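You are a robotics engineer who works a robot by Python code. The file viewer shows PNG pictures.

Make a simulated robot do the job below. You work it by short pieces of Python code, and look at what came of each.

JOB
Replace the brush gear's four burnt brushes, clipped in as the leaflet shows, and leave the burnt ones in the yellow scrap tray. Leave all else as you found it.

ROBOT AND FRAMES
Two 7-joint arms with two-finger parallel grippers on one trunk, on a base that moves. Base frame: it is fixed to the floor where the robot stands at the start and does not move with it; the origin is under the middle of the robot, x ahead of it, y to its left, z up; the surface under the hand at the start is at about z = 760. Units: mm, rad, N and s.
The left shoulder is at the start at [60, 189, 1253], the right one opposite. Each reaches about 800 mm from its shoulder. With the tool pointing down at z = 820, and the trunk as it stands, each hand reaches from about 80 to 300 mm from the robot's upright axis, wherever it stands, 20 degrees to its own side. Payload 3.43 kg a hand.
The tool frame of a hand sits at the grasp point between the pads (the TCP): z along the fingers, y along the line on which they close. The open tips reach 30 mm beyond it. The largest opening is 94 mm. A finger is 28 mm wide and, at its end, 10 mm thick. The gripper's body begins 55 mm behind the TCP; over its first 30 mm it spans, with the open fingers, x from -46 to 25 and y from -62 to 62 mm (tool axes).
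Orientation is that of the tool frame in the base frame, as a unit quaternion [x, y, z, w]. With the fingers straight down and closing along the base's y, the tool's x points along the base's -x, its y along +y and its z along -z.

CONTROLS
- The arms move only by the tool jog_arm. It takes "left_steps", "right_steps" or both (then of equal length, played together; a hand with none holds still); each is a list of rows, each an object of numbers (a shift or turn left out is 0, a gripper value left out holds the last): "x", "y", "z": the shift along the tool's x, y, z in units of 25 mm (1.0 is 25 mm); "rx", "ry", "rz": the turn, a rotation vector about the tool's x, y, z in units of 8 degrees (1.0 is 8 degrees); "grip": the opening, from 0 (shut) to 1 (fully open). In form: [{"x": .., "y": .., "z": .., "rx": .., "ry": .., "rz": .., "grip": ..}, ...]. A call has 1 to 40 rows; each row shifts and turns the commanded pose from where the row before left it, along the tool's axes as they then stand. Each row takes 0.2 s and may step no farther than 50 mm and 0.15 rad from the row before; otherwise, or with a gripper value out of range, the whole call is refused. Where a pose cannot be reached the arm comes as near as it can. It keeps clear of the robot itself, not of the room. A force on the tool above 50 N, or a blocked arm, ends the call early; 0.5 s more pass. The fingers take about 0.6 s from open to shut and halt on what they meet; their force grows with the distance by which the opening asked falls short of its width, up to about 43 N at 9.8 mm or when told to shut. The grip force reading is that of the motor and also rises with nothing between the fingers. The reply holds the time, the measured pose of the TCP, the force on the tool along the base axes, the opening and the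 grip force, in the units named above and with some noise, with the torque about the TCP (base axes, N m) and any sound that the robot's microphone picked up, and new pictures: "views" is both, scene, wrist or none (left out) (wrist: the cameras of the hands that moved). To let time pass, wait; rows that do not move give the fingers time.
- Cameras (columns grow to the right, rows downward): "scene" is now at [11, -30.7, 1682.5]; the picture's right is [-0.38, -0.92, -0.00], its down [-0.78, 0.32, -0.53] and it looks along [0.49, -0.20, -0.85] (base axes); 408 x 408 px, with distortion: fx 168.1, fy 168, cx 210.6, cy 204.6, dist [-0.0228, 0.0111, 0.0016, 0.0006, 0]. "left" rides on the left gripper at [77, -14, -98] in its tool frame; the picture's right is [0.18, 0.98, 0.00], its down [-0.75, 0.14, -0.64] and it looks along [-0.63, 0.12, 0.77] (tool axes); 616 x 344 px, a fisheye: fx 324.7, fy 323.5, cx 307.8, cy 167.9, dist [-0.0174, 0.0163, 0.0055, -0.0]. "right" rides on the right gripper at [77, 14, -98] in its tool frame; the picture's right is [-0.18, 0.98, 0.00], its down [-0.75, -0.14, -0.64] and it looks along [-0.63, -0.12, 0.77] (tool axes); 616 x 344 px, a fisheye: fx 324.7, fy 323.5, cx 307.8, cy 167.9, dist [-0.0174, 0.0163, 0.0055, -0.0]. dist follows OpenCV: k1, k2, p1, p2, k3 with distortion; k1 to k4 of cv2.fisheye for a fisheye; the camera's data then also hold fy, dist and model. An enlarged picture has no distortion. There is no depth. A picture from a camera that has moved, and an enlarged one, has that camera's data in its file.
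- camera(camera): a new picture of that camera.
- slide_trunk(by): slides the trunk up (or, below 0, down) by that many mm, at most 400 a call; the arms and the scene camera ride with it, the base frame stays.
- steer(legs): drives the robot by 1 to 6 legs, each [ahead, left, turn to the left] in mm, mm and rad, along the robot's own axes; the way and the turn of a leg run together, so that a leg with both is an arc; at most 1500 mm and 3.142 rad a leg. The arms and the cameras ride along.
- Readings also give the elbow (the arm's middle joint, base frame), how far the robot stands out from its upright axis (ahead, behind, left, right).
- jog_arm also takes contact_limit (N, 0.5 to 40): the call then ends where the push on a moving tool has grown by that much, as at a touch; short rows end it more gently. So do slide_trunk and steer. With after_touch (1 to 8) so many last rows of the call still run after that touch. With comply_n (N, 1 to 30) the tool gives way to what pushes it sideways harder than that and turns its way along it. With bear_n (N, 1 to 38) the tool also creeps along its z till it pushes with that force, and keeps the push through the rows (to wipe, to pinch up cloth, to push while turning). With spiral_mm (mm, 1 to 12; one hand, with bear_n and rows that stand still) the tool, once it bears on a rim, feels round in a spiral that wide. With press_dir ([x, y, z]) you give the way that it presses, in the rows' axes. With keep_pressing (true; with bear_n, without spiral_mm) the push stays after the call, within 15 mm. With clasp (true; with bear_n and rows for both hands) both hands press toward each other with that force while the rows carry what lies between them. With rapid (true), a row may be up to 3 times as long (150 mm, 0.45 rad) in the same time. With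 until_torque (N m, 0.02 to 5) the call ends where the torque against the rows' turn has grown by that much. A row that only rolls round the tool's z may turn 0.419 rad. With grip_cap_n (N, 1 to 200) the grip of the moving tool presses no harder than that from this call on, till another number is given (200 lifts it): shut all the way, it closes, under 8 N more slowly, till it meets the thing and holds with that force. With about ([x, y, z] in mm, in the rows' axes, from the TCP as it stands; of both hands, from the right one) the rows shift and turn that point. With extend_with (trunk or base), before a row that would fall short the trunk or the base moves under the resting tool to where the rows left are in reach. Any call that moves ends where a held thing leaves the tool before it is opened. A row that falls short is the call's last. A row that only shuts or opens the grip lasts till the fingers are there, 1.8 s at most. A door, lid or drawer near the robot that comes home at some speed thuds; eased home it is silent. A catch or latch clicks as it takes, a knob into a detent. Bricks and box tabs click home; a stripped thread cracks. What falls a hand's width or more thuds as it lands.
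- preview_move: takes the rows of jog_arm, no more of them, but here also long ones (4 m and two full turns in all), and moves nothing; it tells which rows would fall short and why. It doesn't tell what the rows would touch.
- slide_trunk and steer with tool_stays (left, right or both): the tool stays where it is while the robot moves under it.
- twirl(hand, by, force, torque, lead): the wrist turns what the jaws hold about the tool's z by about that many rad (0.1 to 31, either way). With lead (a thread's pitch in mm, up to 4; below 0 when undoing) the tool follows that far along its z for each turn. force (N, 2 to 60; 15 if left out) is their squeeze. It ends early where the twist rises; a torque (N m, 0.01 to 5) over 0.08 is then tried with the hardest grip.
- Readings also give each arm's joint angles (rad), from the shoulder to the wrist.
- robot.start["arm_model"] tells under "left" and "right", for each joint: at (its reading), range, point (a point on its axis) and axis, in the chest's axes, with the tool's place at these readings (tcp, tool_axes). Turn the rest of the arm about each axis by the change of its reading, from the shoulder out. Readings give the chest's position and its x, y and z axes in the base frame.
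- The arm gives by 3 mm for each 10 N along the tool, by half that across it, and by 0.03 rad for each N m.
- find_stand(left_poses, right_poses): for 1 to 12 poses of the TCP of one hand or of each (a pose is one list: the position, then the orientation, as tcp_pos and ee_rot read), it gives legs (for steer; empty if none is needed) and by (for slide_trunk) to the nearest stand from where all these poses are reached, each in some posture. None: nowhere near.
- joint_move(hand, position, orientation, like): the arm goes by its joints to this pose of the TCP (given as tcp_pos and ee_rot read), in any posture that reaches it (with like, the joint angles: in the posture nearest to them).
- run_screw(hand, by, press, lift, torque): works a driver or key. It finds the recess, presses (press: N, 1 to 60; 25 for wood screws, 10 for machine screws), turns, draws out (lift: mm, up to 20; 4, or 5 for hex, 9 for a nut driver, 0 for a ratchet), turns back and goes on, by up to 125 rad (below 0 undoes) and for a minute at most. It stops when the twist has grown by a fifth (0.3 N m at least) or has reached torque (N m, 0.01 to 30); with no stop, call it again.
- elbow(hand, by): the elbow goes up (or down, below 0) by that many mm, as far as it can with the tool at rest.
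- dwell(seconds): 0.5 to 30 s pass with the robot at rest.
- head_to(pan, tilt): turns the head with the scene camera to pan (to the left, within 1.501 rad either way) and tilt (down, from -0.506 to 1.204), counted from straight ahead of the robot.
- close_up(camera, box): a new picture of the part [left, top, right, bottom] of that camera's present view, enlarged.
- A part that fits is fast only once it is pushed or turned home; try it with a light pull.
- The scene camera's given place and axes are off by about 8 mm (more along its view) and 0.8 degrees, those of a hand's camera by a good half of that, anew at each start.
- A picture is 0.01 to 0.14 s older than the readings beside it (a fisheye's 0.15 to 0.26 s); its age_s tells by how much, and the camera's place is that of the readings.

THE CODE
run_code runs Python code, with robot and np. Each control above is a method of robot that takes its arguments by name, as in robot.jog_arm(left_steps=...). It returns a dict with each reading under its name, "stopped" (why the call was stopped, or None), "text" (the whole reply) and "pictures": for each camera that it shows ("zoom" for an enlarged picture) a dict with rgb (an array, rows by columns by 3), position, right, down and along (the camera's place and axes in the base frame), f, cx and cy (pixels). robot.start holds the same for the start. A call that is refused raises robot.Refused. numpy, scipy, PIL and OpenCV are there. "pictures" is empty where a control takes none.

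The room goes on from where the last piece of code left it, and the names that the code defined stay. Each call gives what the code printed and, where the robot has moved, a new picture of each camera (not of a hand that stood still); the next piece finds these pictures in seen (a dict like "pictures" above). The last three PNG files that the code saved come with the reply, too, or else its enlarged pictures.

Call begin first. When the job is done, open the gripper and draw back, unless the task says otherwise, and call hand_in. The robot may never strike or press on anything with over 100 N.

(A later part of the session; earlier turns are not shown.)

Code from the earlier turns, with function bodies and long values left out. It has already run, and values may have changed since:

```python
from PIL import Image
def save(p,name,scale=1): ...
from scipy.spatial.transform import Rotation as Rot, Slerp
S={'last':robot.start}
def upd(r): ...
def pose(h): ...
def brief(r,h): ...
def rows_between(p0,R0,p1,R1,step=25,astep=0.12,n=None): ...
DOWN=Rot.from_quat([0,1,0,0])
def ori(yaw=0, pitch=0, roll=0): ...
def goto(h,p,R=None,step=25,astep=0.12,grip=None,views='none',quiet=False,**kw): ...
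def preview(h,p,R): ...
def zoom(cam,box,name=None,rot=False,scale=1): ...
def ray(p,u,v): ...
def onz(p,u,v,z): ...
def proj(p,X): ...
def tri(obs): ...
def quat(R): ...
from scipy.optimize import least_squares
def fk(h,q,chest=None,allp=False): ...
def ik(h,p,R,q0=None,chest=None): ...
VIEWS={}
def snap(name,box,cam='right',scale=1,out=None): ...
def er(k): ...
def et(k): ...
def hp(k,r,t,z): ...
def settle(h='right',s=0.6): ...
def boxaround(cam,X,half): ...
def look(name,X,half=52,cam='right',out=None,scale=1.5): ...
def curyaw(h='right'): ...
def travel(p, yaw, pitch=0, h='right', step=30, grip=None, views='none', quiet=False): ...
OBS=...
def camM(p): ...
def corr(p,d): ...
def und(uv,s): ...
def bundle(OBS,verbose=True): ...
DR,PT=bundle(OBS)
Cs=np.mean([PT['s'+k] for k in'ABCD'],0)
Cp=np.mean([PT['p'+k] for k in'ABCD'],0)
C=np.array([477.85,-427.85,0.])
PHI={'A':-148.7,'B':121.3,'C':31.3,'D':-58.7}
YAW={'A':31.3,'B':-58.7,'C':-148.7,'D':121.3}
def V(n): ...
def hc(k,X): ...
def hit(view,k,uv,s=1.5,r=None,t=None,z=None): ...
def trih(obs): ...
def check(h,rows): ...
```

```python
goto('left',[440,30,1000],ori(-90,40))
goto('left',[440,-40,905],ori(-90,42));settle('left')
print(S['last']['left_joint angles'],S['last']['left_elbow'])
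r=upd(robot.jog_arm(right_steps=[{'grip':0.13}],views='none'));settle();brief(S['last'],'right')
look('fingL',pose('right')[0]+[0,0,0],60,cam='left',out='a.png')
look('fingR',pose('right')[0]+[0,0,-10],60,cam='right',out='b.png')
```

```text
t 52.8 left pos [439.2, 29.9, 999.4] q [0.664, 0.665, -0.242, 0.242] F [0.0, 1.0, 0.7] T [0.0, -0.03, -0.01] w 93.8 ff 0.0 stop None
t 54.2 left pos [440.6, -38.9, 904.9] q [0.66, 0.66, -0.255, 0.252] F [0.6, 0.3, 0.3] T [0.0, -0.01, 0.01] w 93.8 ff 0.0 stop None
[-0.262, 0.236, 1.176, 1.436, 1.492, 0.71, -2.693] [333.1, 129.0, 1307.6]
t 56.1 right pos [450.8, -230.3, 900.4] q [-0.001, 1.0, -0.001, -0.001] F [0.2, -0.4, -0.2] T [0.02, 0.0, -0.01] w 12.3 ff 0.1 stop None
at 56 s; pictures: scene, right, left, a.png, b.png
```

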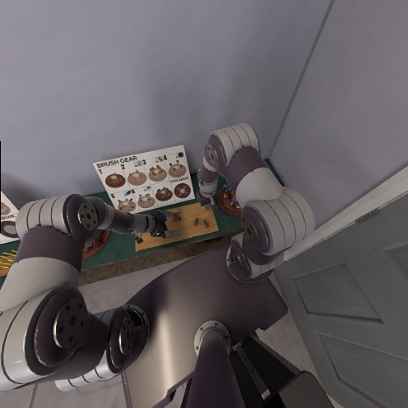

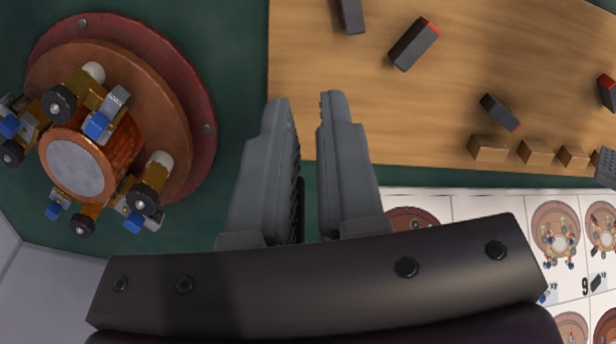

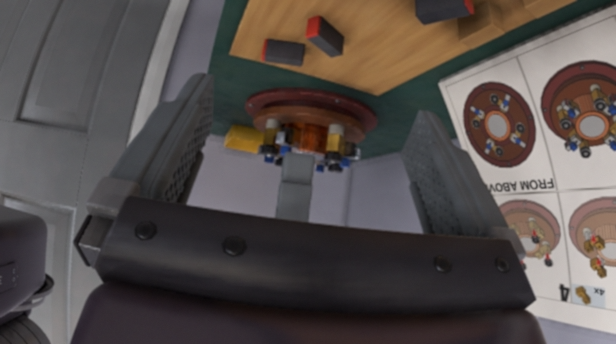

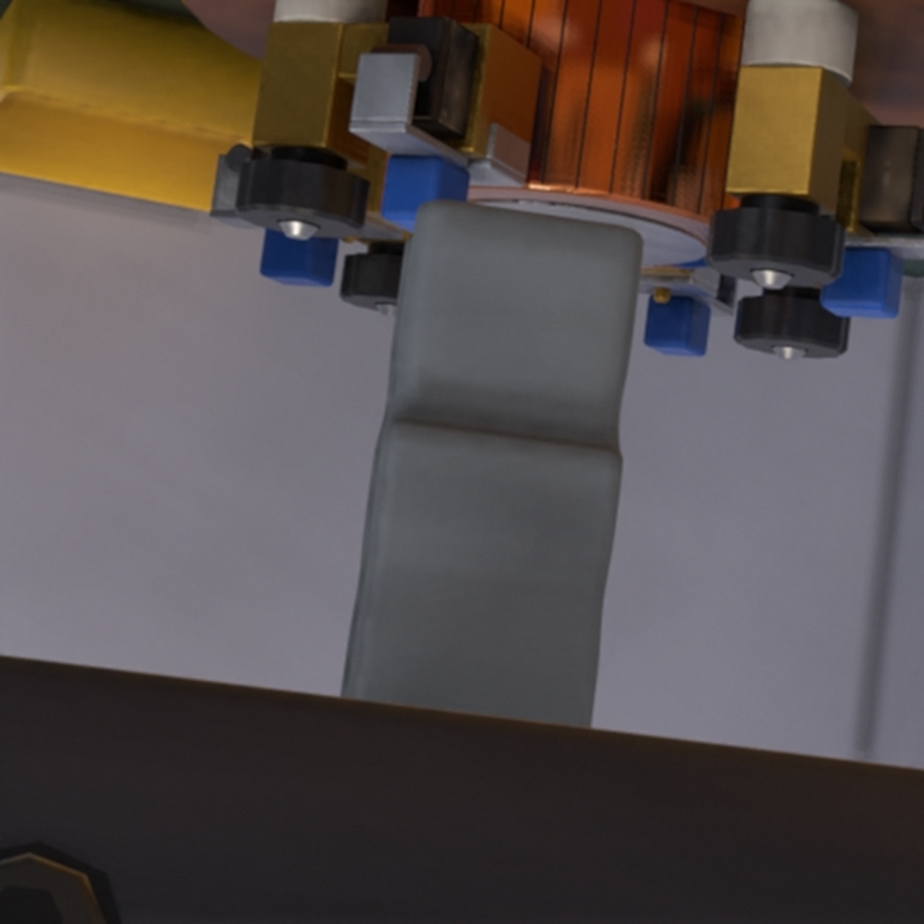

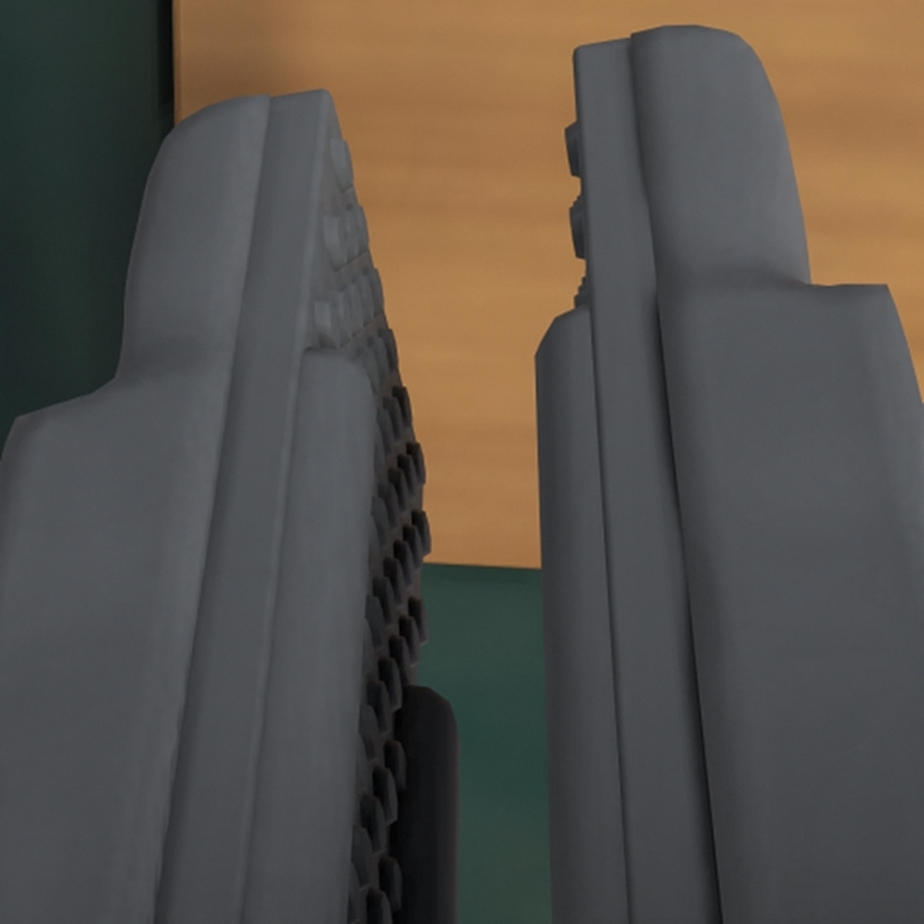

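```python
mp=[];mr=[]
for i in range(4):
    r=upd(robot.jog_arm(right_steps=[{'x':0}],views='wrist'))
    p=r['pictures']['right'];P,R=pose('right')
    mp.append(R.inv().apply(p['position']-P));mr.append((R.inv()*camM(p)).as_quat());print(P,mp[-1])
MNT_p=np.mean(mp,0);MNT_R=Rot.from_quat(mr).mean();print(MNT_p,MNT_R.as_matrix().round(4).tolist())
def intool(p,d=None):
    q=dict(p);M=MNT_R.as_matrix();q['position']=MNT_p;q['right'],q['down'],q['along']=M[:,0],M[:,1],M[:,2]
    return corr(q,DR if d is None else d)
def hitT(p,uv,s=1.5,x=None,y=None,z=None,d=None):
    o,dd=ray(intool(p,d),*und(uv,s))
    i,val=[(i,v) for i,v in enumerate((x,y,z)) if v is not None][0]
    return o+dd*(val-o[i])/dd[i]
for d in(np.zeros(6),DR):
    print('--')
    for v,uv,s in[('A_all',(775,93),1.5),('g0',(80,383),1.6),('lowA_z',(77,329),1.5),('fingR',(575,47),1.5),('fingR',(326,90),1.5),('fingR',(632,37),1.5),('fingR',(268,96),1.5),('lowA_z',(258,725),1.5),('top',(226,668),1.5),('top',(153,497),1.5)]:
        print(v,uv,hitT(VIEWS[v],uv,s,z=30,d=d))
```

```text
[ 450.8 -230.2  900.3] [ 77.26  15.26 -97.38]
[ 450.8 -230.3  900.3] [ 77.26  15.36 -97.38]
[ 450.8 -230.2  900.4] [ 77.26  15.26 -97.28]
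[ 450.8 -230.2  900.3] [ 77.26  15.26 -97.38]
[ 77.26  15.28 -97.35] [[-0.1841, -0.7537, -0.6309], [0.9829, -0.1412, -0.1182], [0.0, -0.6419, 0.7668]]
--
A_all (775, 93) [13.62 51.06 30.  ]
g0 (80, 383) [ 14.03 -47.55  30.  ]
lowA_z (77, 329) [ 13.79 -47.36  30.  ]
fingR (575, 47) [13.8   9.04 30.  ]
fingR (326, 90) [13.78 -5.59 30.  ]
fingR (632, 37) [13.81 12.34 30.  ]
fingR (268, 96) [14.03 -8.99 30.  ]
lowA_z (258, 725) [-14.14 -47.55  30.  ]
top (226, 668) [-15.16 -48.15  30.  ]
top (153, 497) [ 13.65 -47.24  30.  ]
--
A_all (775, 93) [15.05 48.65 30.  ]
g0 (80, 383) [ 14.71 -46.17  30.  ]
lowA_z (77, 329) [ 14.47 -45.99  30.  ]
fingR (575, 47) [14.9   8.29 30.  ]
fingR (326, 90) [14.77 -5.78 30.  ]
fingR (632, 37) [14.94 11.46 30.  ]
fingR (268, 96) [14.99 -9.05 30.  ]
lowA_z (258, 725) [-12.36 -45.97  30.  ]
top (226, 668) [-13.35 -46.54  30.  ]
top (153, 497) [ 14.34 -45.87  30.  ]
at 57 s; pictures: scene
```

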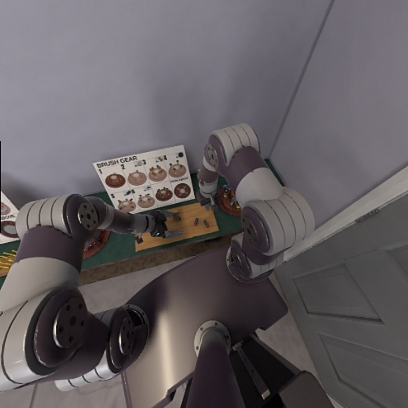

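```python
MNT_p=np.array([77.,14,-98])
def campose(p):
    R=camM(p)*MNT_R.inv();return np.array(p['position'])-R.apply(MNT_p),R
for st in [{'x':0},{'x':0.02},{'x':0.02},{'x':0.02},{'x':0.02},{'y':0.04},{'y':0.04},{'z':-0.04},{'z':-0.04},{'z':-0.4},{'x':-0.08,'y':-0.08,'z':0.48}]:
    r=upd(robot.jog_arm(right_steps=[st,{'x':0},{'x':0}],views='wrist'))
    Pc,Rc=campose(r['pictures']['right']);P,R=pose('right')
    print(st,P,Pc,(DOWN.inv()*R).as_rotvec()*1000,(DOWN.inv()*Rc).as_rotvec()*1000,r['chest position'])
for i in range(3):
    r=settle(s=3);p=robot.camera(camera='right')['pictures']['right'];print(pose('right')[0],campose(p)[0],r['right_contact_force'])
```

```text
{'x': 0} [ 450.8 -230.2  900.3] [ 450.53 -228.94  899.67] [ 2.  2. -2.] [ 2.    1.99 -2.02] [80.5, -9.5, 1161.0]
{'x': 0.02} [ 449.7 -230.5  901.4] [ 449.52 -231.05  900.77] [ 2.  2. -2.] [ 2.38  2.13 -2.41] [80.5, -9.5, 1161.0]
{'x': 0.02} [ 449.7 -230.5  901.4] [ 449.51 -231.09  900.76] [ 2.  2. -2.] [ 2.52  2.26 -2.07] [80.5, -9.5, 1161.0]
{'x': 0.02} [ 449.7 -230.4  901.1] [ 448.86 -229.53  899.48] [ 2.  2. -2.] [ 1.82  1.89 -3.24] [80.5, -9.5, 1161.0]
{'x': 0.02} [ 449.7 -230.4  901.1] [ 448.85 -229.53  899.47] [ 2.  2. -2.] [ 1.81  1.96 -3.2 ] [80.5, -9.5, 1161.0]
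{'y': 0.04} [ 448.9 -229.4  900.7] [ 449.41 -228.98  899.79] [ 2.  2. -2.] [ 4.1   2.16 -1.59] [80.7, -9.6, 1161.5]
{'y': 0.04} [ 449.1 -228.1  900.7] [ 449.36 -228.49  900.81] [ 2.  2. -2.] [ 2.69  2.98 -3.57] [80.5, -9.5, 1161.4]
{'z': -0.04} [ 449.4 -228.6  902.1] [ 447.46 -227.29  900.93] [ 2.  2. -2.] [ 2.45  2.72 -1.98] [80.5, -9.5, 1161.4]
{'z': -0.04} [ 449.4 -228.2  902. ] [ 448.28 -227.8   901.46] [ 2.  2. -2.] [ 4.49  2.68 -3.13] [80.5, -9.5, 1161.4]
{'z': -0.4} [ 448.2 -228.2  910.8] [ 448.73 -226.54  912.34] [ 2.  2. -2.] [ 1.97  1.17 -3.28] [80.5, -9.5, 1161.4]
{'x': -0.08, 'y': -0.08, 'z': 0.48} [ 449.6 -231.   900.2] [ 449.77 -230.35  900.73] [ 2.  2. -2.] [ 2.66  2.73 -2.77] [80.2, -9.4, 1161.5]
[ 449.9 -231.   900.1] [ 450.07 -230.34  900.63] [-0.1, 0.2, 0.2]
[ 449.9 -231.   900.1] [ 450.07 -230.34  900.63] [-0.3, 0.1, -0.5]
[ 449.9 -231.   900.1] [ 450.07 -230.34  900.63] [-0.8, -0.3, 0.0]
at 75 s; pictures: scene
```

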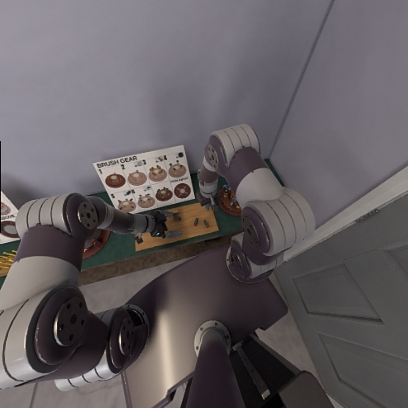

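```python
goto('left',[420,60,1000],ori(-90,40),quiet=True)
goto('left',[380,260,1040],ori(-45,10))
r=goto('right',[470,-170,900],ori(0),grip=1.0);settle()
look('b12a',[440,-173,775],70,out='a.png')
r=goto('right',[540,-40,900],ori(-13));settle()
look('b34a',[545,-45,775],80,out='b.png')
r=goto('right',[550,50,900],ori(-13));settle()
look('b4a',[550,55,775],80,out='c.png')
```

```text
t 79.1 left pos [378.5, 260.2, 1041.6] q [0.38, 0.921, -0.031, 0.084] F [-0.9, 0.5, -0.3] T [0.01, -0.04, 0.02] w 93.8 ff 0.1 stop None
t 80.8 right pos [468.8, -170.3, 900.1] q [-0.001, 1.0, 0.001, 0.001] F [0.3, 0.9, 0.2] T [-0.03, -0.03, -0.04] w 93.8 ff 0.1 stop None
t 83.1 right pos [540.3, -39.9, 900.1] q [0.114, 0.993, -0.003, -0.002] F [-0.1, 0.0, 0.3] T [0.0, -0.02, -0.02] w 93.8 ff 0.1 stop None
t 85.1 right pos [550.6, 49.8, 901.3] q [0.114, 0.993, 0.001, 0.003] F [-0.1, -0.5, 0.1] T [-0.02, 0.0, 0.01] w 93.8 ff 0.1 stop None
at 86 s; pictures: scene, right, left, a.png, b.png, c.png
```

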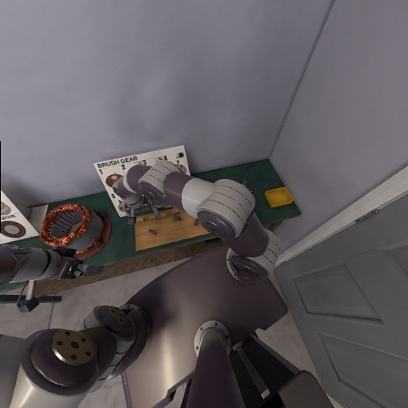

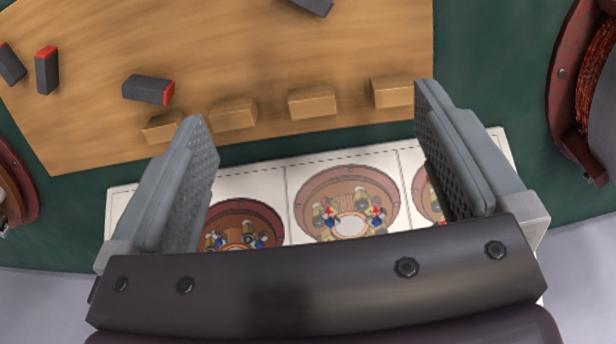

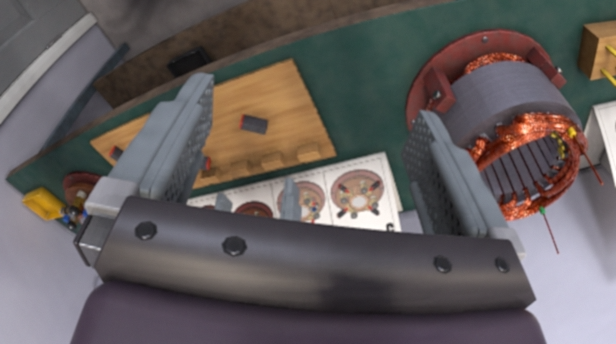

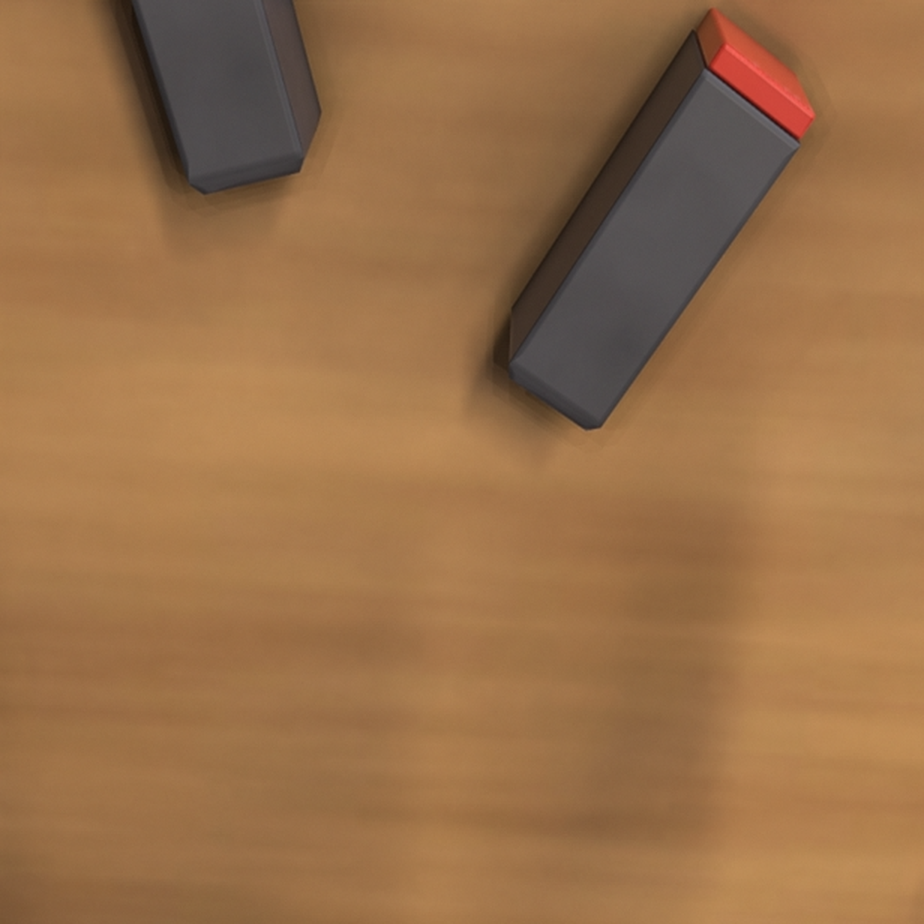

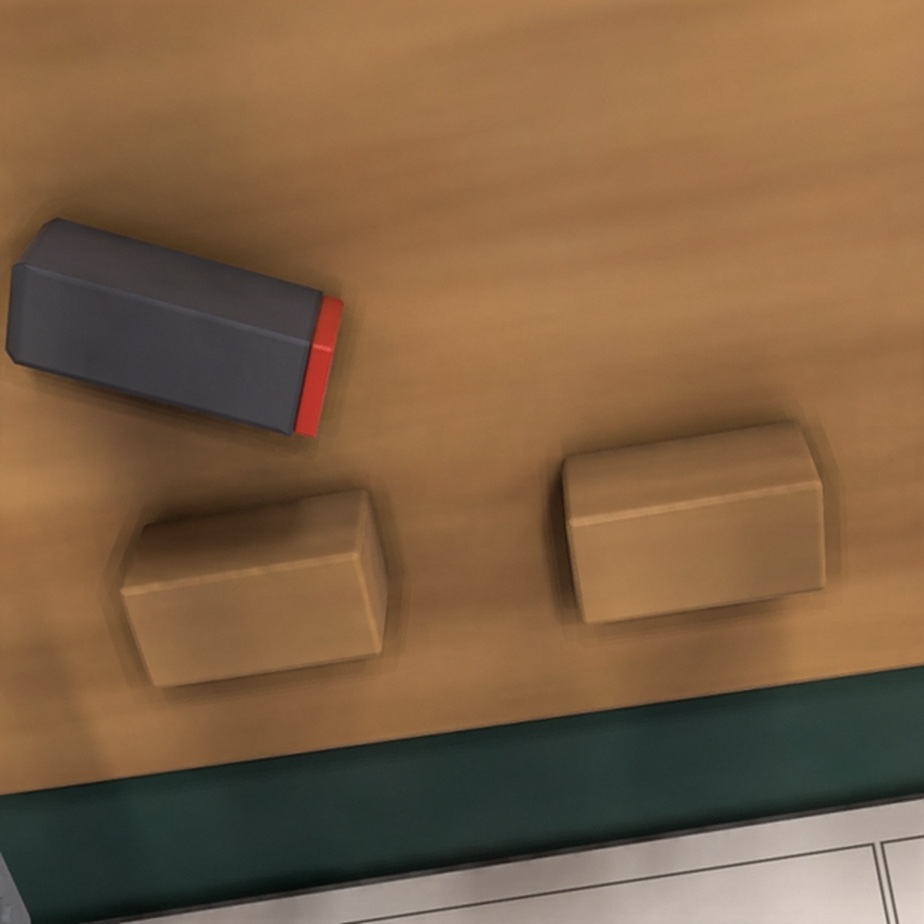

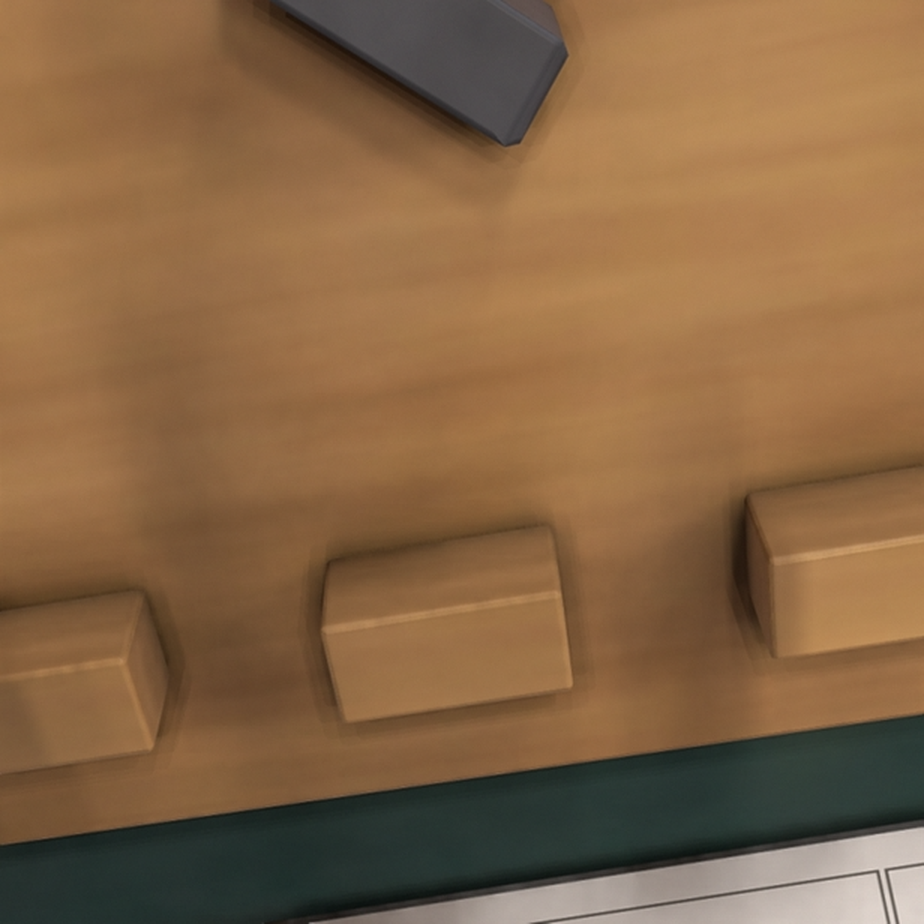

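```python
r=travel([570,-20,890],-103);settle();print(S['last']['right_joint angles'])
look('b34b',[555,-45,775],90,out='a.png')
r=travel([500,50,890],-103);settle()
look('b4b',[510,68,775],60,out='b.png')
r=travel([430,-150,890],-103);settle()
look('b12b',[440,-173,775],80,out='c.png')
```

```text
t 88.5 right pos [569.2, -19.8, 889.8] q [0.785, 0.62, 0.0, 0.001] F [-1.5, 0.1, -0.3] T [-0.01, 0.0, 0.03] w 93.8 ff 0.1 stop None
[-0.394, 0.614, 0.895, 0.867, -0.002, 0.763, 2.197]
t 90.4 right pos [500.6, 50.5, 889.8] q [0.781, 0.624, -0.002, 0.001] F [0.0, 0.3, -1.3] T [0.01, 0.05, 0.0] w 93.8 ff 0.1 stop None
t 93.1 right pos [430.1, -150.4, 889.7] q [0.783, 0.622, 0.002, 0.001] F [0.0, 0.6, -2.4] T [0.02, 0.03, 0.0] w 93.8 ff 0.1 stop None
at 94 s; pictures: scene, right, a.png, b.png, c.png
```

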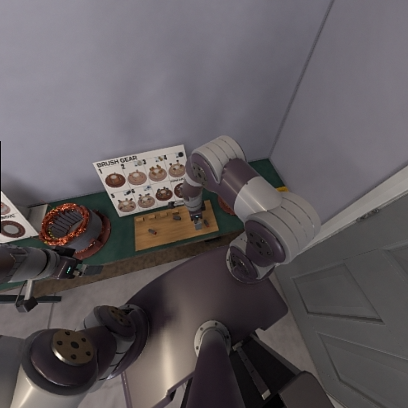

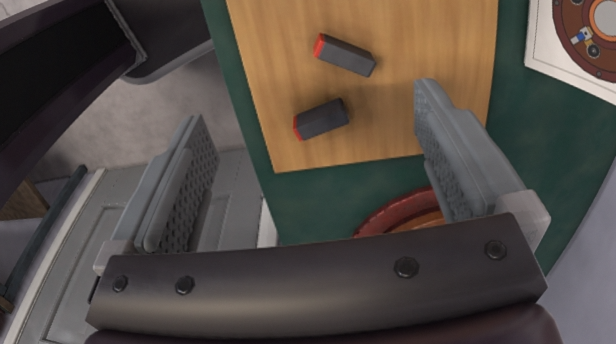

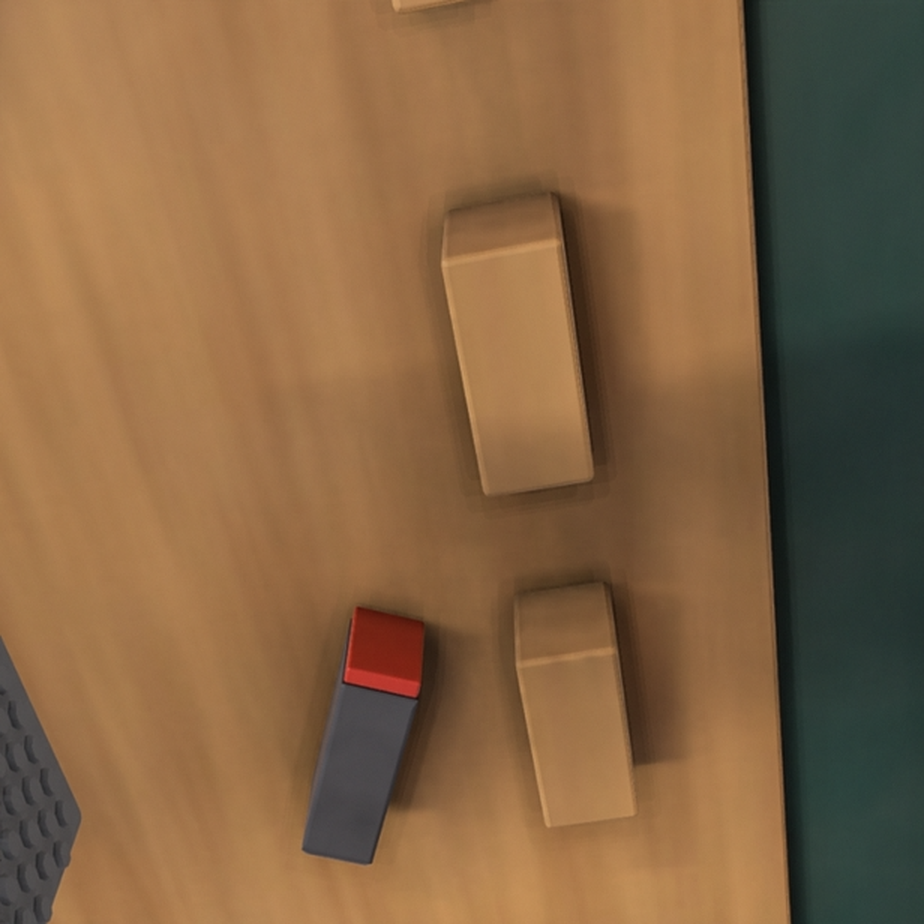

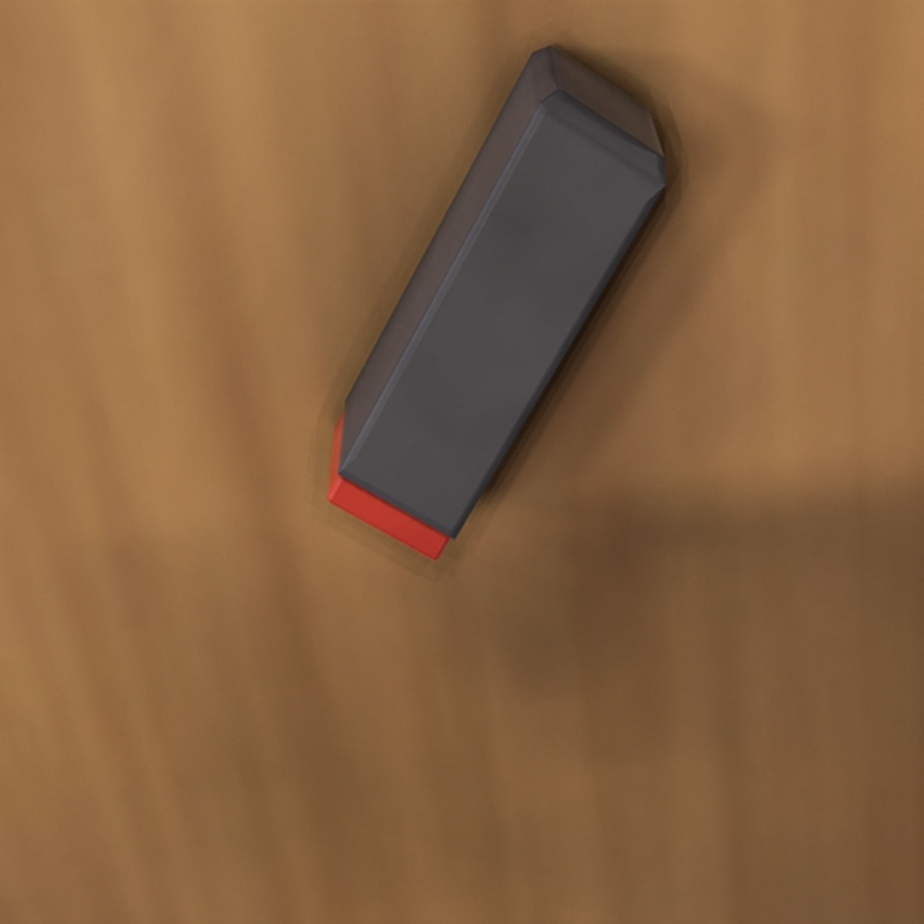

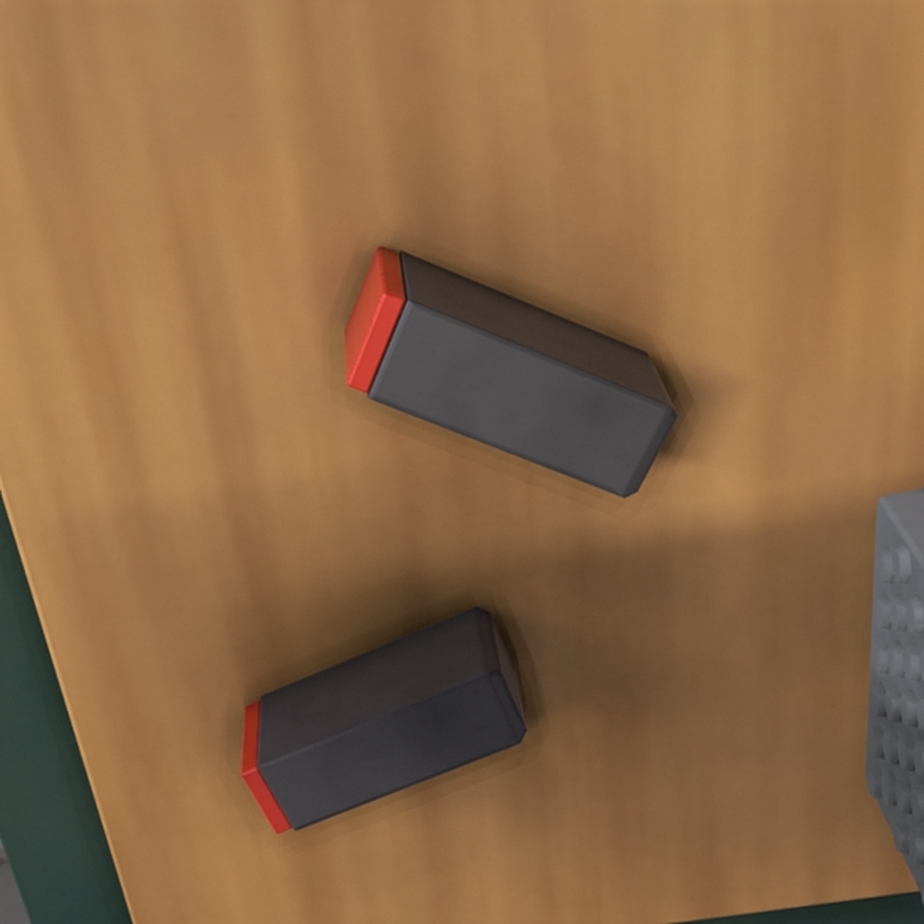

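```python
def T(*obs): 
    X,e=tri([(V(v),*und(uv,1.5)) for v,uv in obs]);return X,e
print('block2 top near/+y',T(('b34a',(822,484)),('b34b',(442,263)),('b4a',(126,660))))
print('block2 top far/+y',T(('b34a',(825,589)),('b34b',(561,242)),('b4a',(152,751))))
print('block2 top near/-y',T(('b34a',(567,523)),('b34b',(483,497))))
print('block2 top far/-y',T(('b34a',(585,624)),('b34b',(594,481))))
print('block2 bot near/+y',T(('b34a',(798,421)),('b34b',(445,211)),('b4a',(143,589))))
print('block1 top near/+y',T(('b34a',(358,554)),('b34b',(518,664))))
print('block1 top far/+y',T(('b34a',(381,653)),('b34b',(616,650))))
print('block1 top near/-y',T(('b34a',(122,592)),('b34b',(546,828))))
print('block1 top far/-y',T(('b34a',(155,688)),('b34b',(636,816))))
print('block1 bot near/+y',T(('b34a',(366,489)),('b34b',(516,594))))
print('brush3 cap top',T(('b34a',(332,350)),('b34b',(344,673))),T(('b34a',(315,438)),('b34b',(420,686))))
print('brush3 cap bot',T(('b34a',(344,301)),('b34b',(356,607))))
print('brush2 cap top',T(('b12a',(723,45)),('b12b',(347,384))),T(('b12a',(815,117)),('b12b',(386,293))))
print('brush2 body top',T(('b12a',(706,68)),('b12b',(368,397))),T(('b12a',(801,143)),('b12b',(408,299))))
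print('brush2 nose top',T(('b12a',(510,364)),('b12b',(626,497))),T(('b12a',(600,428)),('b12b',(672,407))))
print('brush2 cap bot',T(('b12a',(712,8)),('b12b',(345,331))))
```

```text
block2 top near/+y (array([568.71,  -4.98, 788.01]), [0.44, 0.32, 0.34])
block2 top far/+y (array([583.63,  -8.87, 787.76]), [0.57, 0.26, 0.33])
block2 top near/-y (array([560.45, -37.57, 787.68]), [0.13, 0.13])
block2 top far/-y (array([575.77, -41.2 , 787.39]), [0.63, 0.63])
block2 bot near/+y (array([568.6 ,  -5.08, 766.7 ]), [0.45, 0.13, 0.33])
block1 top near/+y (array([553.95, -65.64, 787.15]), [0.52, 0.52])
block1 top far/+y (array([568.89, -69.37, 786.96]), [0.56, 0.56])
block1 top near/-y (array([545.91, -97.62, 787.9 ]), [0.41, 0.41])
block1 top far/-y (array([ 560.84, -101.27,  787.75]), [0.47, 0.47])
block1 bot near/+y (array([553.96, -65.82, 765.49]), [0.38, 0.38])
brush3 cap top (array([528.06, -56.58, 786.9 ]), [0.44, 0.44]) (array([537.69, -64.02, 785.87]), [0.54, 0.54])
brush3 cap bot (array([528.51, -56.74, 766.73]), [0.46, 0.46])
brush2 cap top (array([ 435.23, -146.73,  787.74]), [0.17, 0.17]) (array([ 443.4 , -138.45,  788.08]), [0.39, 0.39])
brush2 body top (array([ 436.94, -148.79,  788.59]), [0.36, 0.36]) (array([ 445.53, -140.06,  788.21]), [0.38, 0.38])
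brush2 nose top (array([ 462.05, -173.47,  788.56]), [0.43, 0.43]) (array([ 470.61, -164.75,  788.48]), [0.24, 0.24])
brush2 cap bot (array([ 435.27, -146.58,  769.02]), [0.22, 0.22])
at 94 s; pictures: none, as the robot has not moved
```

```python
from PIL import ImageDraw
CMD={}
def sync(h):
    r=robot.camera(camera=h)['pictures'][h]
    P,R=pose(h)
    if h=='right':
        Pc,Rc=campose(r);P=(P+Pc)/2;R=Rot.concatenate([R,Rc]).mean()
    CMD[h]=(P,R)
def run(h,rows,force=False,**kw):
    if not force and not check(h,rows[:40]): raise RuntimeError('out of reach')
    while rows:
        r=upd(robot.jog_arm(**{h+'_steps':rows[:40]},views='none',**kw));rows=rows[40:]
        if r['stopped']:break
    return r
def mv(p,R=None,h='right',step=25,astep=0.12,grip=None,hold=0,quiet=False,**kw):
    if h not in CMD: sync(h)
    p0,R0=CMD[h];p=np.array(p,float)
    if R is None:R=R0
    rows=rows_between(p0,R0,p,R,step,astep)+[{'x':0}]*hold
    if grip is not None: rows[0]['grip']=grip
    r=run(h,rows,**kw)
    CMD[h]=(p,R)
    if r['stopped']: sync(h)
    if not quiet or r['stopped']: brief(r,h)
    return r
def go(p,yaw,h='right',step=30,grip=None,quiet=False):
    if h not in CMD: sync(h)
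    p0,R0=CMD[h];y0=curyaw(h);p=np.array(p,float)
    k=int(np.ceil(abs(yaw-y0)/80)) or 1
    rows=[];pa,Ra=p0,R0
    for i in range(1,k+1):
        pb=p0+(p-p0)*i/k;Rb=ori(y0+(yaw-y0)*i/k)
        rows+=rows_between(pa,Ra,pb,Rb,step,0.14);pa,Ra=pb,Rb
    if grip is not None: rows[0]['grip']=grip
    r=run(h,rows);CMD[h]=(p,ori(yaw))
    if r['stopped']: sync(h)
    if not quiet or r['stopped']: brief(r,h)
    return r
def grip(w,h='right',**kw):
    r=upd(robot.jog_arm(**{h+'_steps':[{'grip':w/94.}]},views='none',**kw));r2=settle(h,0.5);brief(r2,h);return r2
def boxedges(r0,r1,t0,t1,z0,z1):
    E=[]
    for t in(t0,t1):
        for z in(z0,z1):E.append(((r0,t,z),(r1,t,z)))
    for r in(r0,r1):
        for z in(z0,z1):E.append(((r,t0,z),(r,t1,z)))
        for t in(t0,t1):E.append(((r,t,z0),(r,t,z1)))
    return E
def rect(r0,r1,t0,t1,z): return [((r0,t0,z),(r1,t0,z)),((r1,t0,z),(r1,t1,z)),((r1,t1,z),(r0,t1,z)),((r0,t1,z),(r0,t0,z))]
def circ(r,t,z,a,n=16): return [((r+a*np.cos(2*np.pi*i/n),t+a*np.sin(2*np.pi*i/n),z),(r+a*np.cos(2*np.pi*(i+1)/n),t+a*np.sin(2*np.pi*(i+1)/n),z)) for i in range(n)]
def overlay(p,segs,name,s=1.5):
    im=Image.fromarray(p['rgb']).resize((int(p['rgb'].shape[1]*s),int(p['rgb'].shape[0]*s)),Image.LANCZOS);d=ImageDraw.Draw(im)
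    for (a,b),col in segs:
        uv=(proj(p,[a,b])+0.5)*s-0.5;d.line([tuple(uv[0]),tuple(uv[1])],fill=col,width=1)
    im.save(name)
def H(k,E,col): return [((hp(k,*a),hp(k,*b)),col) for a,b in E]
def model(k,clip=True):
    m=H(k,rect(43,67,-9.4,9.4,830),(0,255,0))+H(k,circ(58.8,32,846.1,2),(0,255,0))+H(k,circ(55,0,833.6,2),(0,255,0))
    if clip:m+=H(k,rect(47.1,63,-11.2,11.2,831.8)+rect(60,74,-6,6,844.5),(255,0,255))
    return m
sync('right')
go([420,-300,920],-120,grip=16/94,quiet=True)
go(hp('A',76,0,895),PHI['A']);settle();print(S['last']['right_joint angles'])
look('t',hp('A',60,10,835),65)
overlay(V('t'),model('A'),'a.png')
```

```text
t 98.0 right pos [414.1, -469.5, 892.9] q [0.963, 0.27, 0.0, 0.0] F [-0.4, -0.2, -0.9] T [0.0, 0.01, 0.02] w 16.2 ff 0.1 stop None
[0.778, 0.314, 1.07, 1.204, 0.002, 0.553, 1.817]
at 99 s; pictures: scene, right, a.png
```

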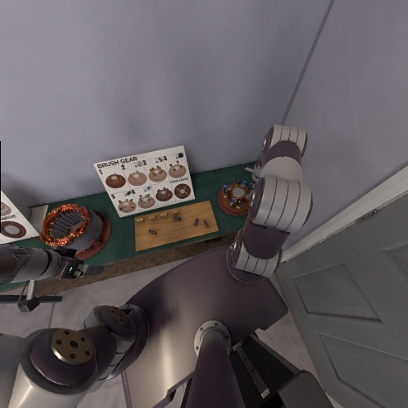

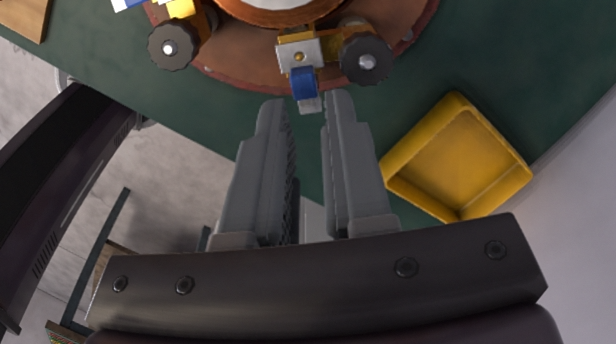

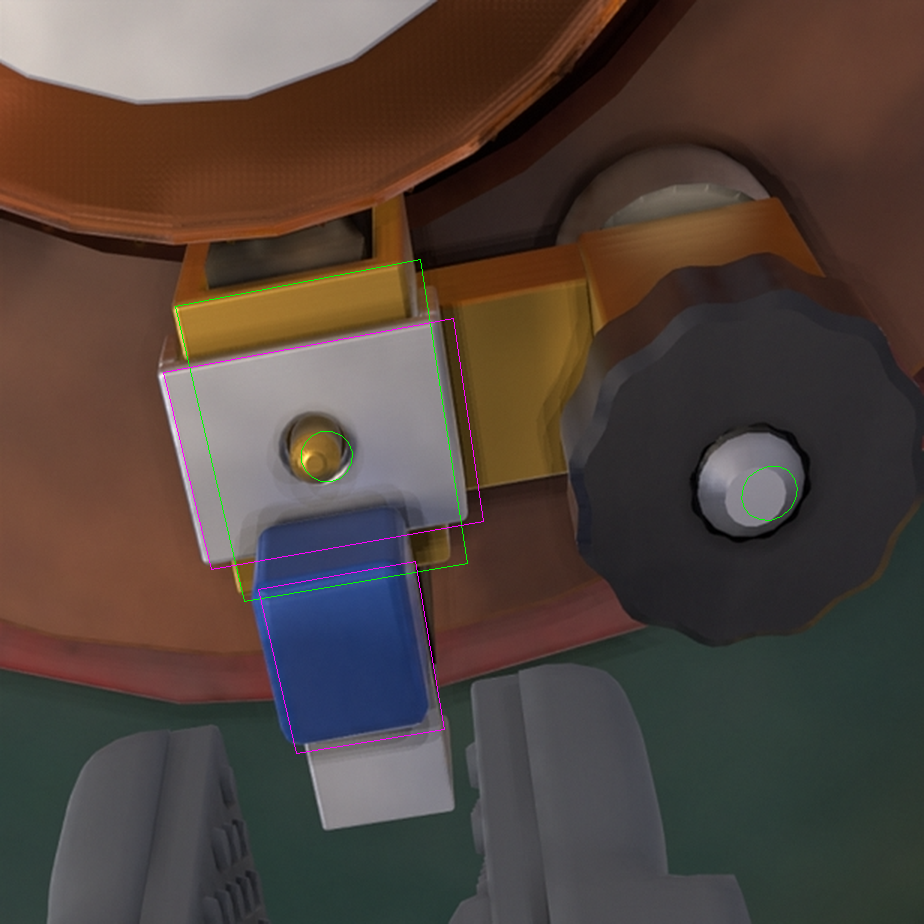

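```python
def where(view,k,pts,s=1.5,show=True):
    # true TCP in holder coordinates, from picked points
    p=V(view);Pc,Rc=campose(VIEWS[view]);Pr=VIEWS[view]['tcp'][0]
    X=np.array([hp(k,*a) for a,_ in pts]);U=np.array([und(b,s) for _,b in pts])
    prior=(Pr-Pc)/2
    def f(x):
        q=dict(p);q['position']=p['position']+x
        return np.r_[(proj(q,X)-U).ravel()/1.0,(x-prior)/0.4]
    sol=least_squares(f,np.zeros(3));q=dict(p);q['position']=p['position']+sol.x
    out=hc(k,Pc+sol.x)
    if show: print('TCP in',k,out,'cmd',hc(k,CMD['right'][0]),'read',hc(k,Pr),'cam',hc(k,Pc),'res',sol.fun[:-3].round(1),'rot err mrad',(ori(PHI[k]).inv()*Rc).as_rotvec()*1000)
    return out,q
STUD=(58.8,32,846.1);PIN=(55,0,835.3)
CF_m=(47.1,-10.9,831.8);CF_p=(47.1,10.9,831.8);BI_m=(43,-9.2,830);BI_p=(43,9.2,830)
w,q=where('t','A',[(STUD,(755,494)),(PIN,(314,463)),(CF_m,(160,375)),(CF_p,(437,321)),(BI_m,(173,310)),(BI_p,(409,262))])
for uv in[(253,590),(283,745),(430,720),(410,566)]:print(hit(q,'A',uv,z=844.5))
for uv in[(324,829),(455,808),(203,565),(468,517),(280,450),(353,443)]:print(hit(q,'A',uv,z=831.8))
for uv in[(238,595),(449,558)]:print(hit(q,'A',uv,z=830))
for uv in[(566,470)]:print(hit(q,'A',uv,z=838))
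for uv in[(473,681),(520,672),(655,760),(667,873)]:print(hitT(VIEWS['t'],uv,x=14))
```

```text
TCP in A [ 75.46   1.32 893.47] cmd [ 76.   0. 895.] read [ 76.11   2.47 892.9 ] cam [ 75.73   0.5  892.56] res [ 0.9  0.2  1.9  2.  -0.7 -0.8  1.2  0.2 -2.5 -1.5 -1.1  0.1] rot err mrad [0.67 0.62 1.75]
[ 60.1   -5.74 844.5 ]
[ 73.26  -6.18 844.5 ]
[ 73.18   5.75 844.5 ]
[ 60.35   6.29 844.5 ]
[ 88.65  -6.12 831.8 ]
[ 88.62   5.79 831.8 ]
[ 62.63 -11.11 831.8 ]
[ 62.5   10.84 831.8 ]
[ 54.51  -2.94 831.8 ]
[ 54.99   2.82 831.8 ]
[ 66.42  -9.12 830.  ]
[ 66.38   8.74 830.  ]
[ 57.71  18.86 838.  ]
[14.    8.89 30.75]
[14.   12.12 30.94]
[14.   19.68 16.16]
[14.   18.94  3.19]
at 99 s; pictures: none, as the robot has not moved
```

```python
def fix(k,w): CMD['right']=(hp(k,*w),CMD['right'][1])
fix('A',w)
mv(hp('A',78.5,-0.2,878),step=10,hold=2)
look('t',hp('A',62,10,835),65)
overlay(V('t'),model('A'),'a.png')
```

```text
t 99.5 right pos [409.4, -468.1, 878.1] q [0.963, 0.27, 0.0, 0.0] F [0.0, -0.4, 0.0] T [0.0, 0.04, 0.02] w 16.2 ff 0.0 stop None
at 100 s; pictures: scene, right, a.png
```

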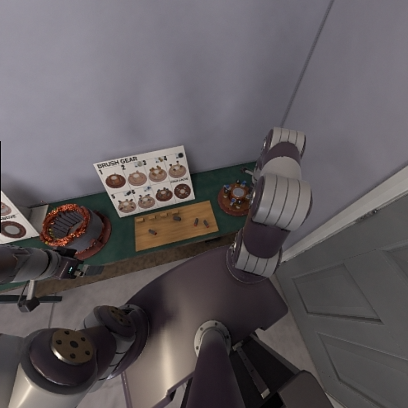

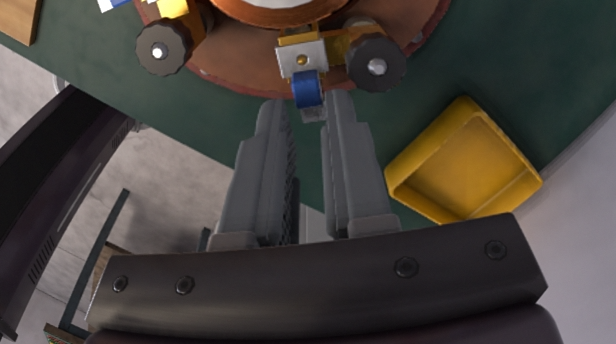

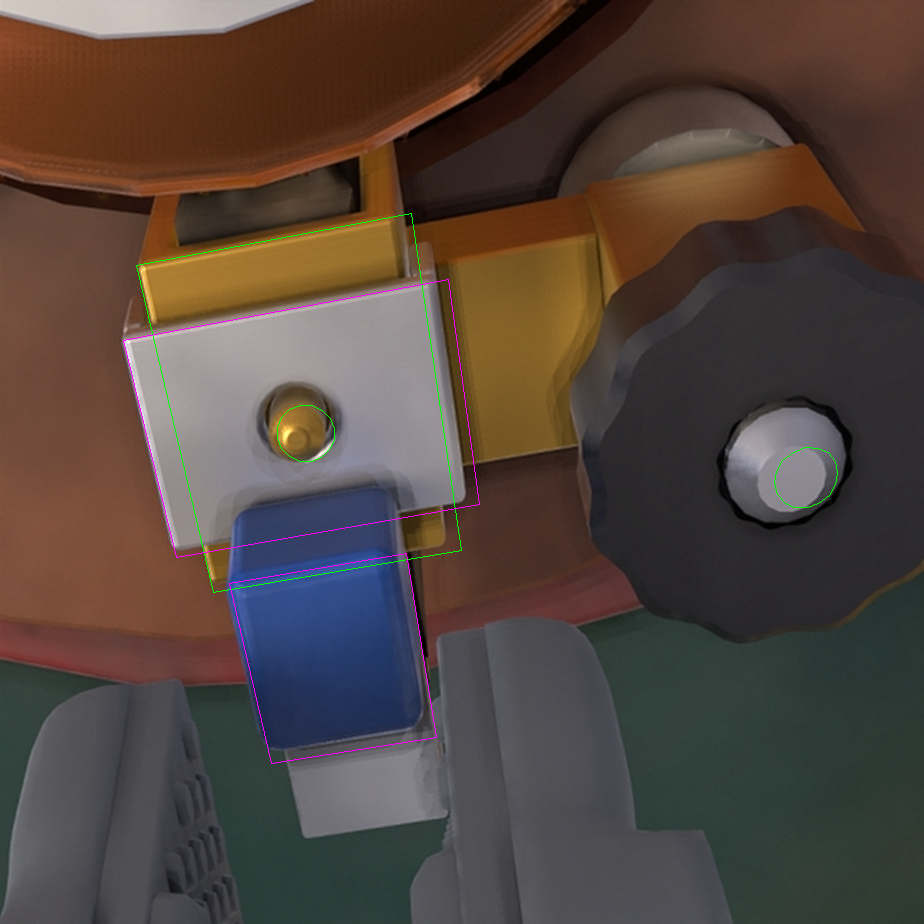

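```python
w,q=where('t','A',[(STUD,(793,480)),(PIN,(295,437)),(CF_m,(124,341)),(CF_p,(434,281)),(BI_m,(137,267)),(BI_p,(402,215))])
fix('A',w)
mv(hp('A',78.5,-0.2,876),step=10,hold=1,quiet=True)
mv(hp('A',78.5,-0.2,864.5),step=3,hold=3,contact_limit=3)
look('t',hp('A',62,10,835),65)
overlay(V('t'),model('A'),'a.png')
```

```text
TCP in A [ 78.96  -0.91 878.18] cmd [ 78.5  -0.2 878. ] read [ 79.4   -1.17 878.1 ] cam [ 79.3   -1.48 876.96] res [ 0.6 -1.9  2.4  3.6 -1.1 -0.9  1.2  0.2 -2.  -0.8 -0.8  0. ] rot err mrad [ 2.6  -1.58  1.64]
t 101.6 right pos [409.3, -467.7, 865.3] q [0.963, 0.27, 0.0, 0.0] F [0.3, 0.9, -0.7] T [0.02, -0.05, -0.01] w 16.2 ff 0.0 stop None
at 102 s; pictures: scene, right, a.png
```

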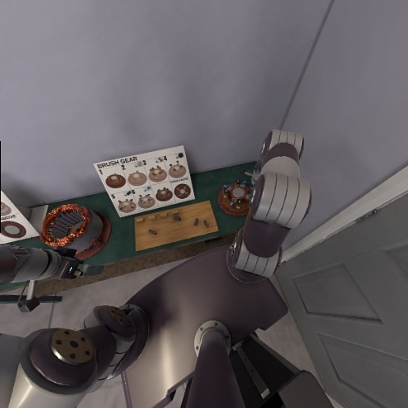

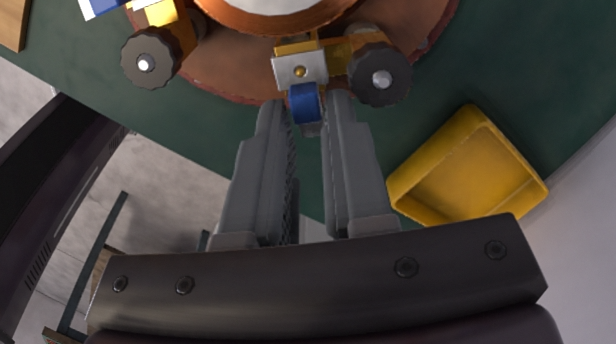

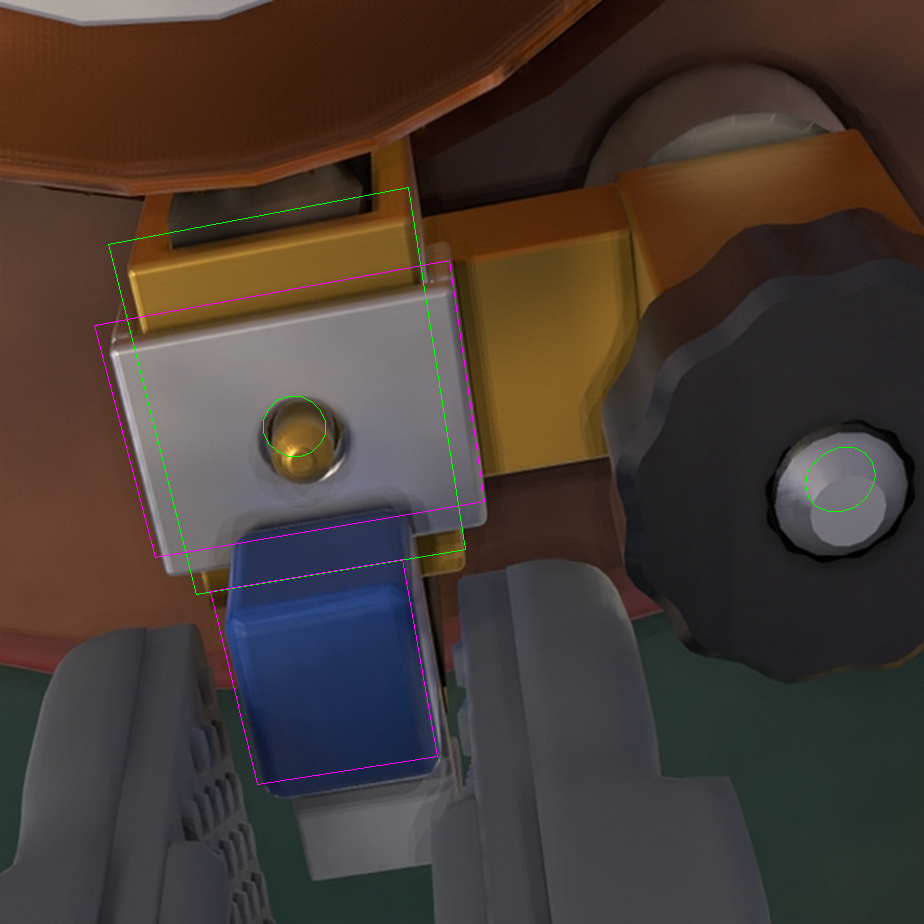

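```python
w,q=where('t','A',[(STUD,(848,511)),(PIN,(298,461)),(CF_m,(110,353)),(CF_p,(452,285)),(BI_m,(128,273)),(BI_p,(416,215))])
fix('A',w)
mv(hp('A',78.3,0,864.5),step=3,hold=1,quiet=True)
grip(0)
BOX=[255,10,405,160]
snap('clipA_ref',BOX,out='a.png',scale=1.5)
```

```text
TCP in A [ 78.79  -0.29 865.45] cmd [ 78.5  -0.2 864.5] read [ 79.28  -1.56 865.3 ] cam [ 80.37   0.03 865.87] res [ 0.  -2.4  3.6  1.4  0.  -1.3  1.   2.3 -3.6 -1.4 -0.7  0.9] rot err mrad [ 0.68 -0.84  1.26]
t 103.2 right pos [410.8, -467.4, 864.0] q [0.963, 0.269, -0.001, -0.001] F [-2.0, -2.3, 0.8] T [-0.03, 0.07, -0.04] w 10.9 ff 43.6 stop None
at 103 s; pictures: scene, right, a.png
```

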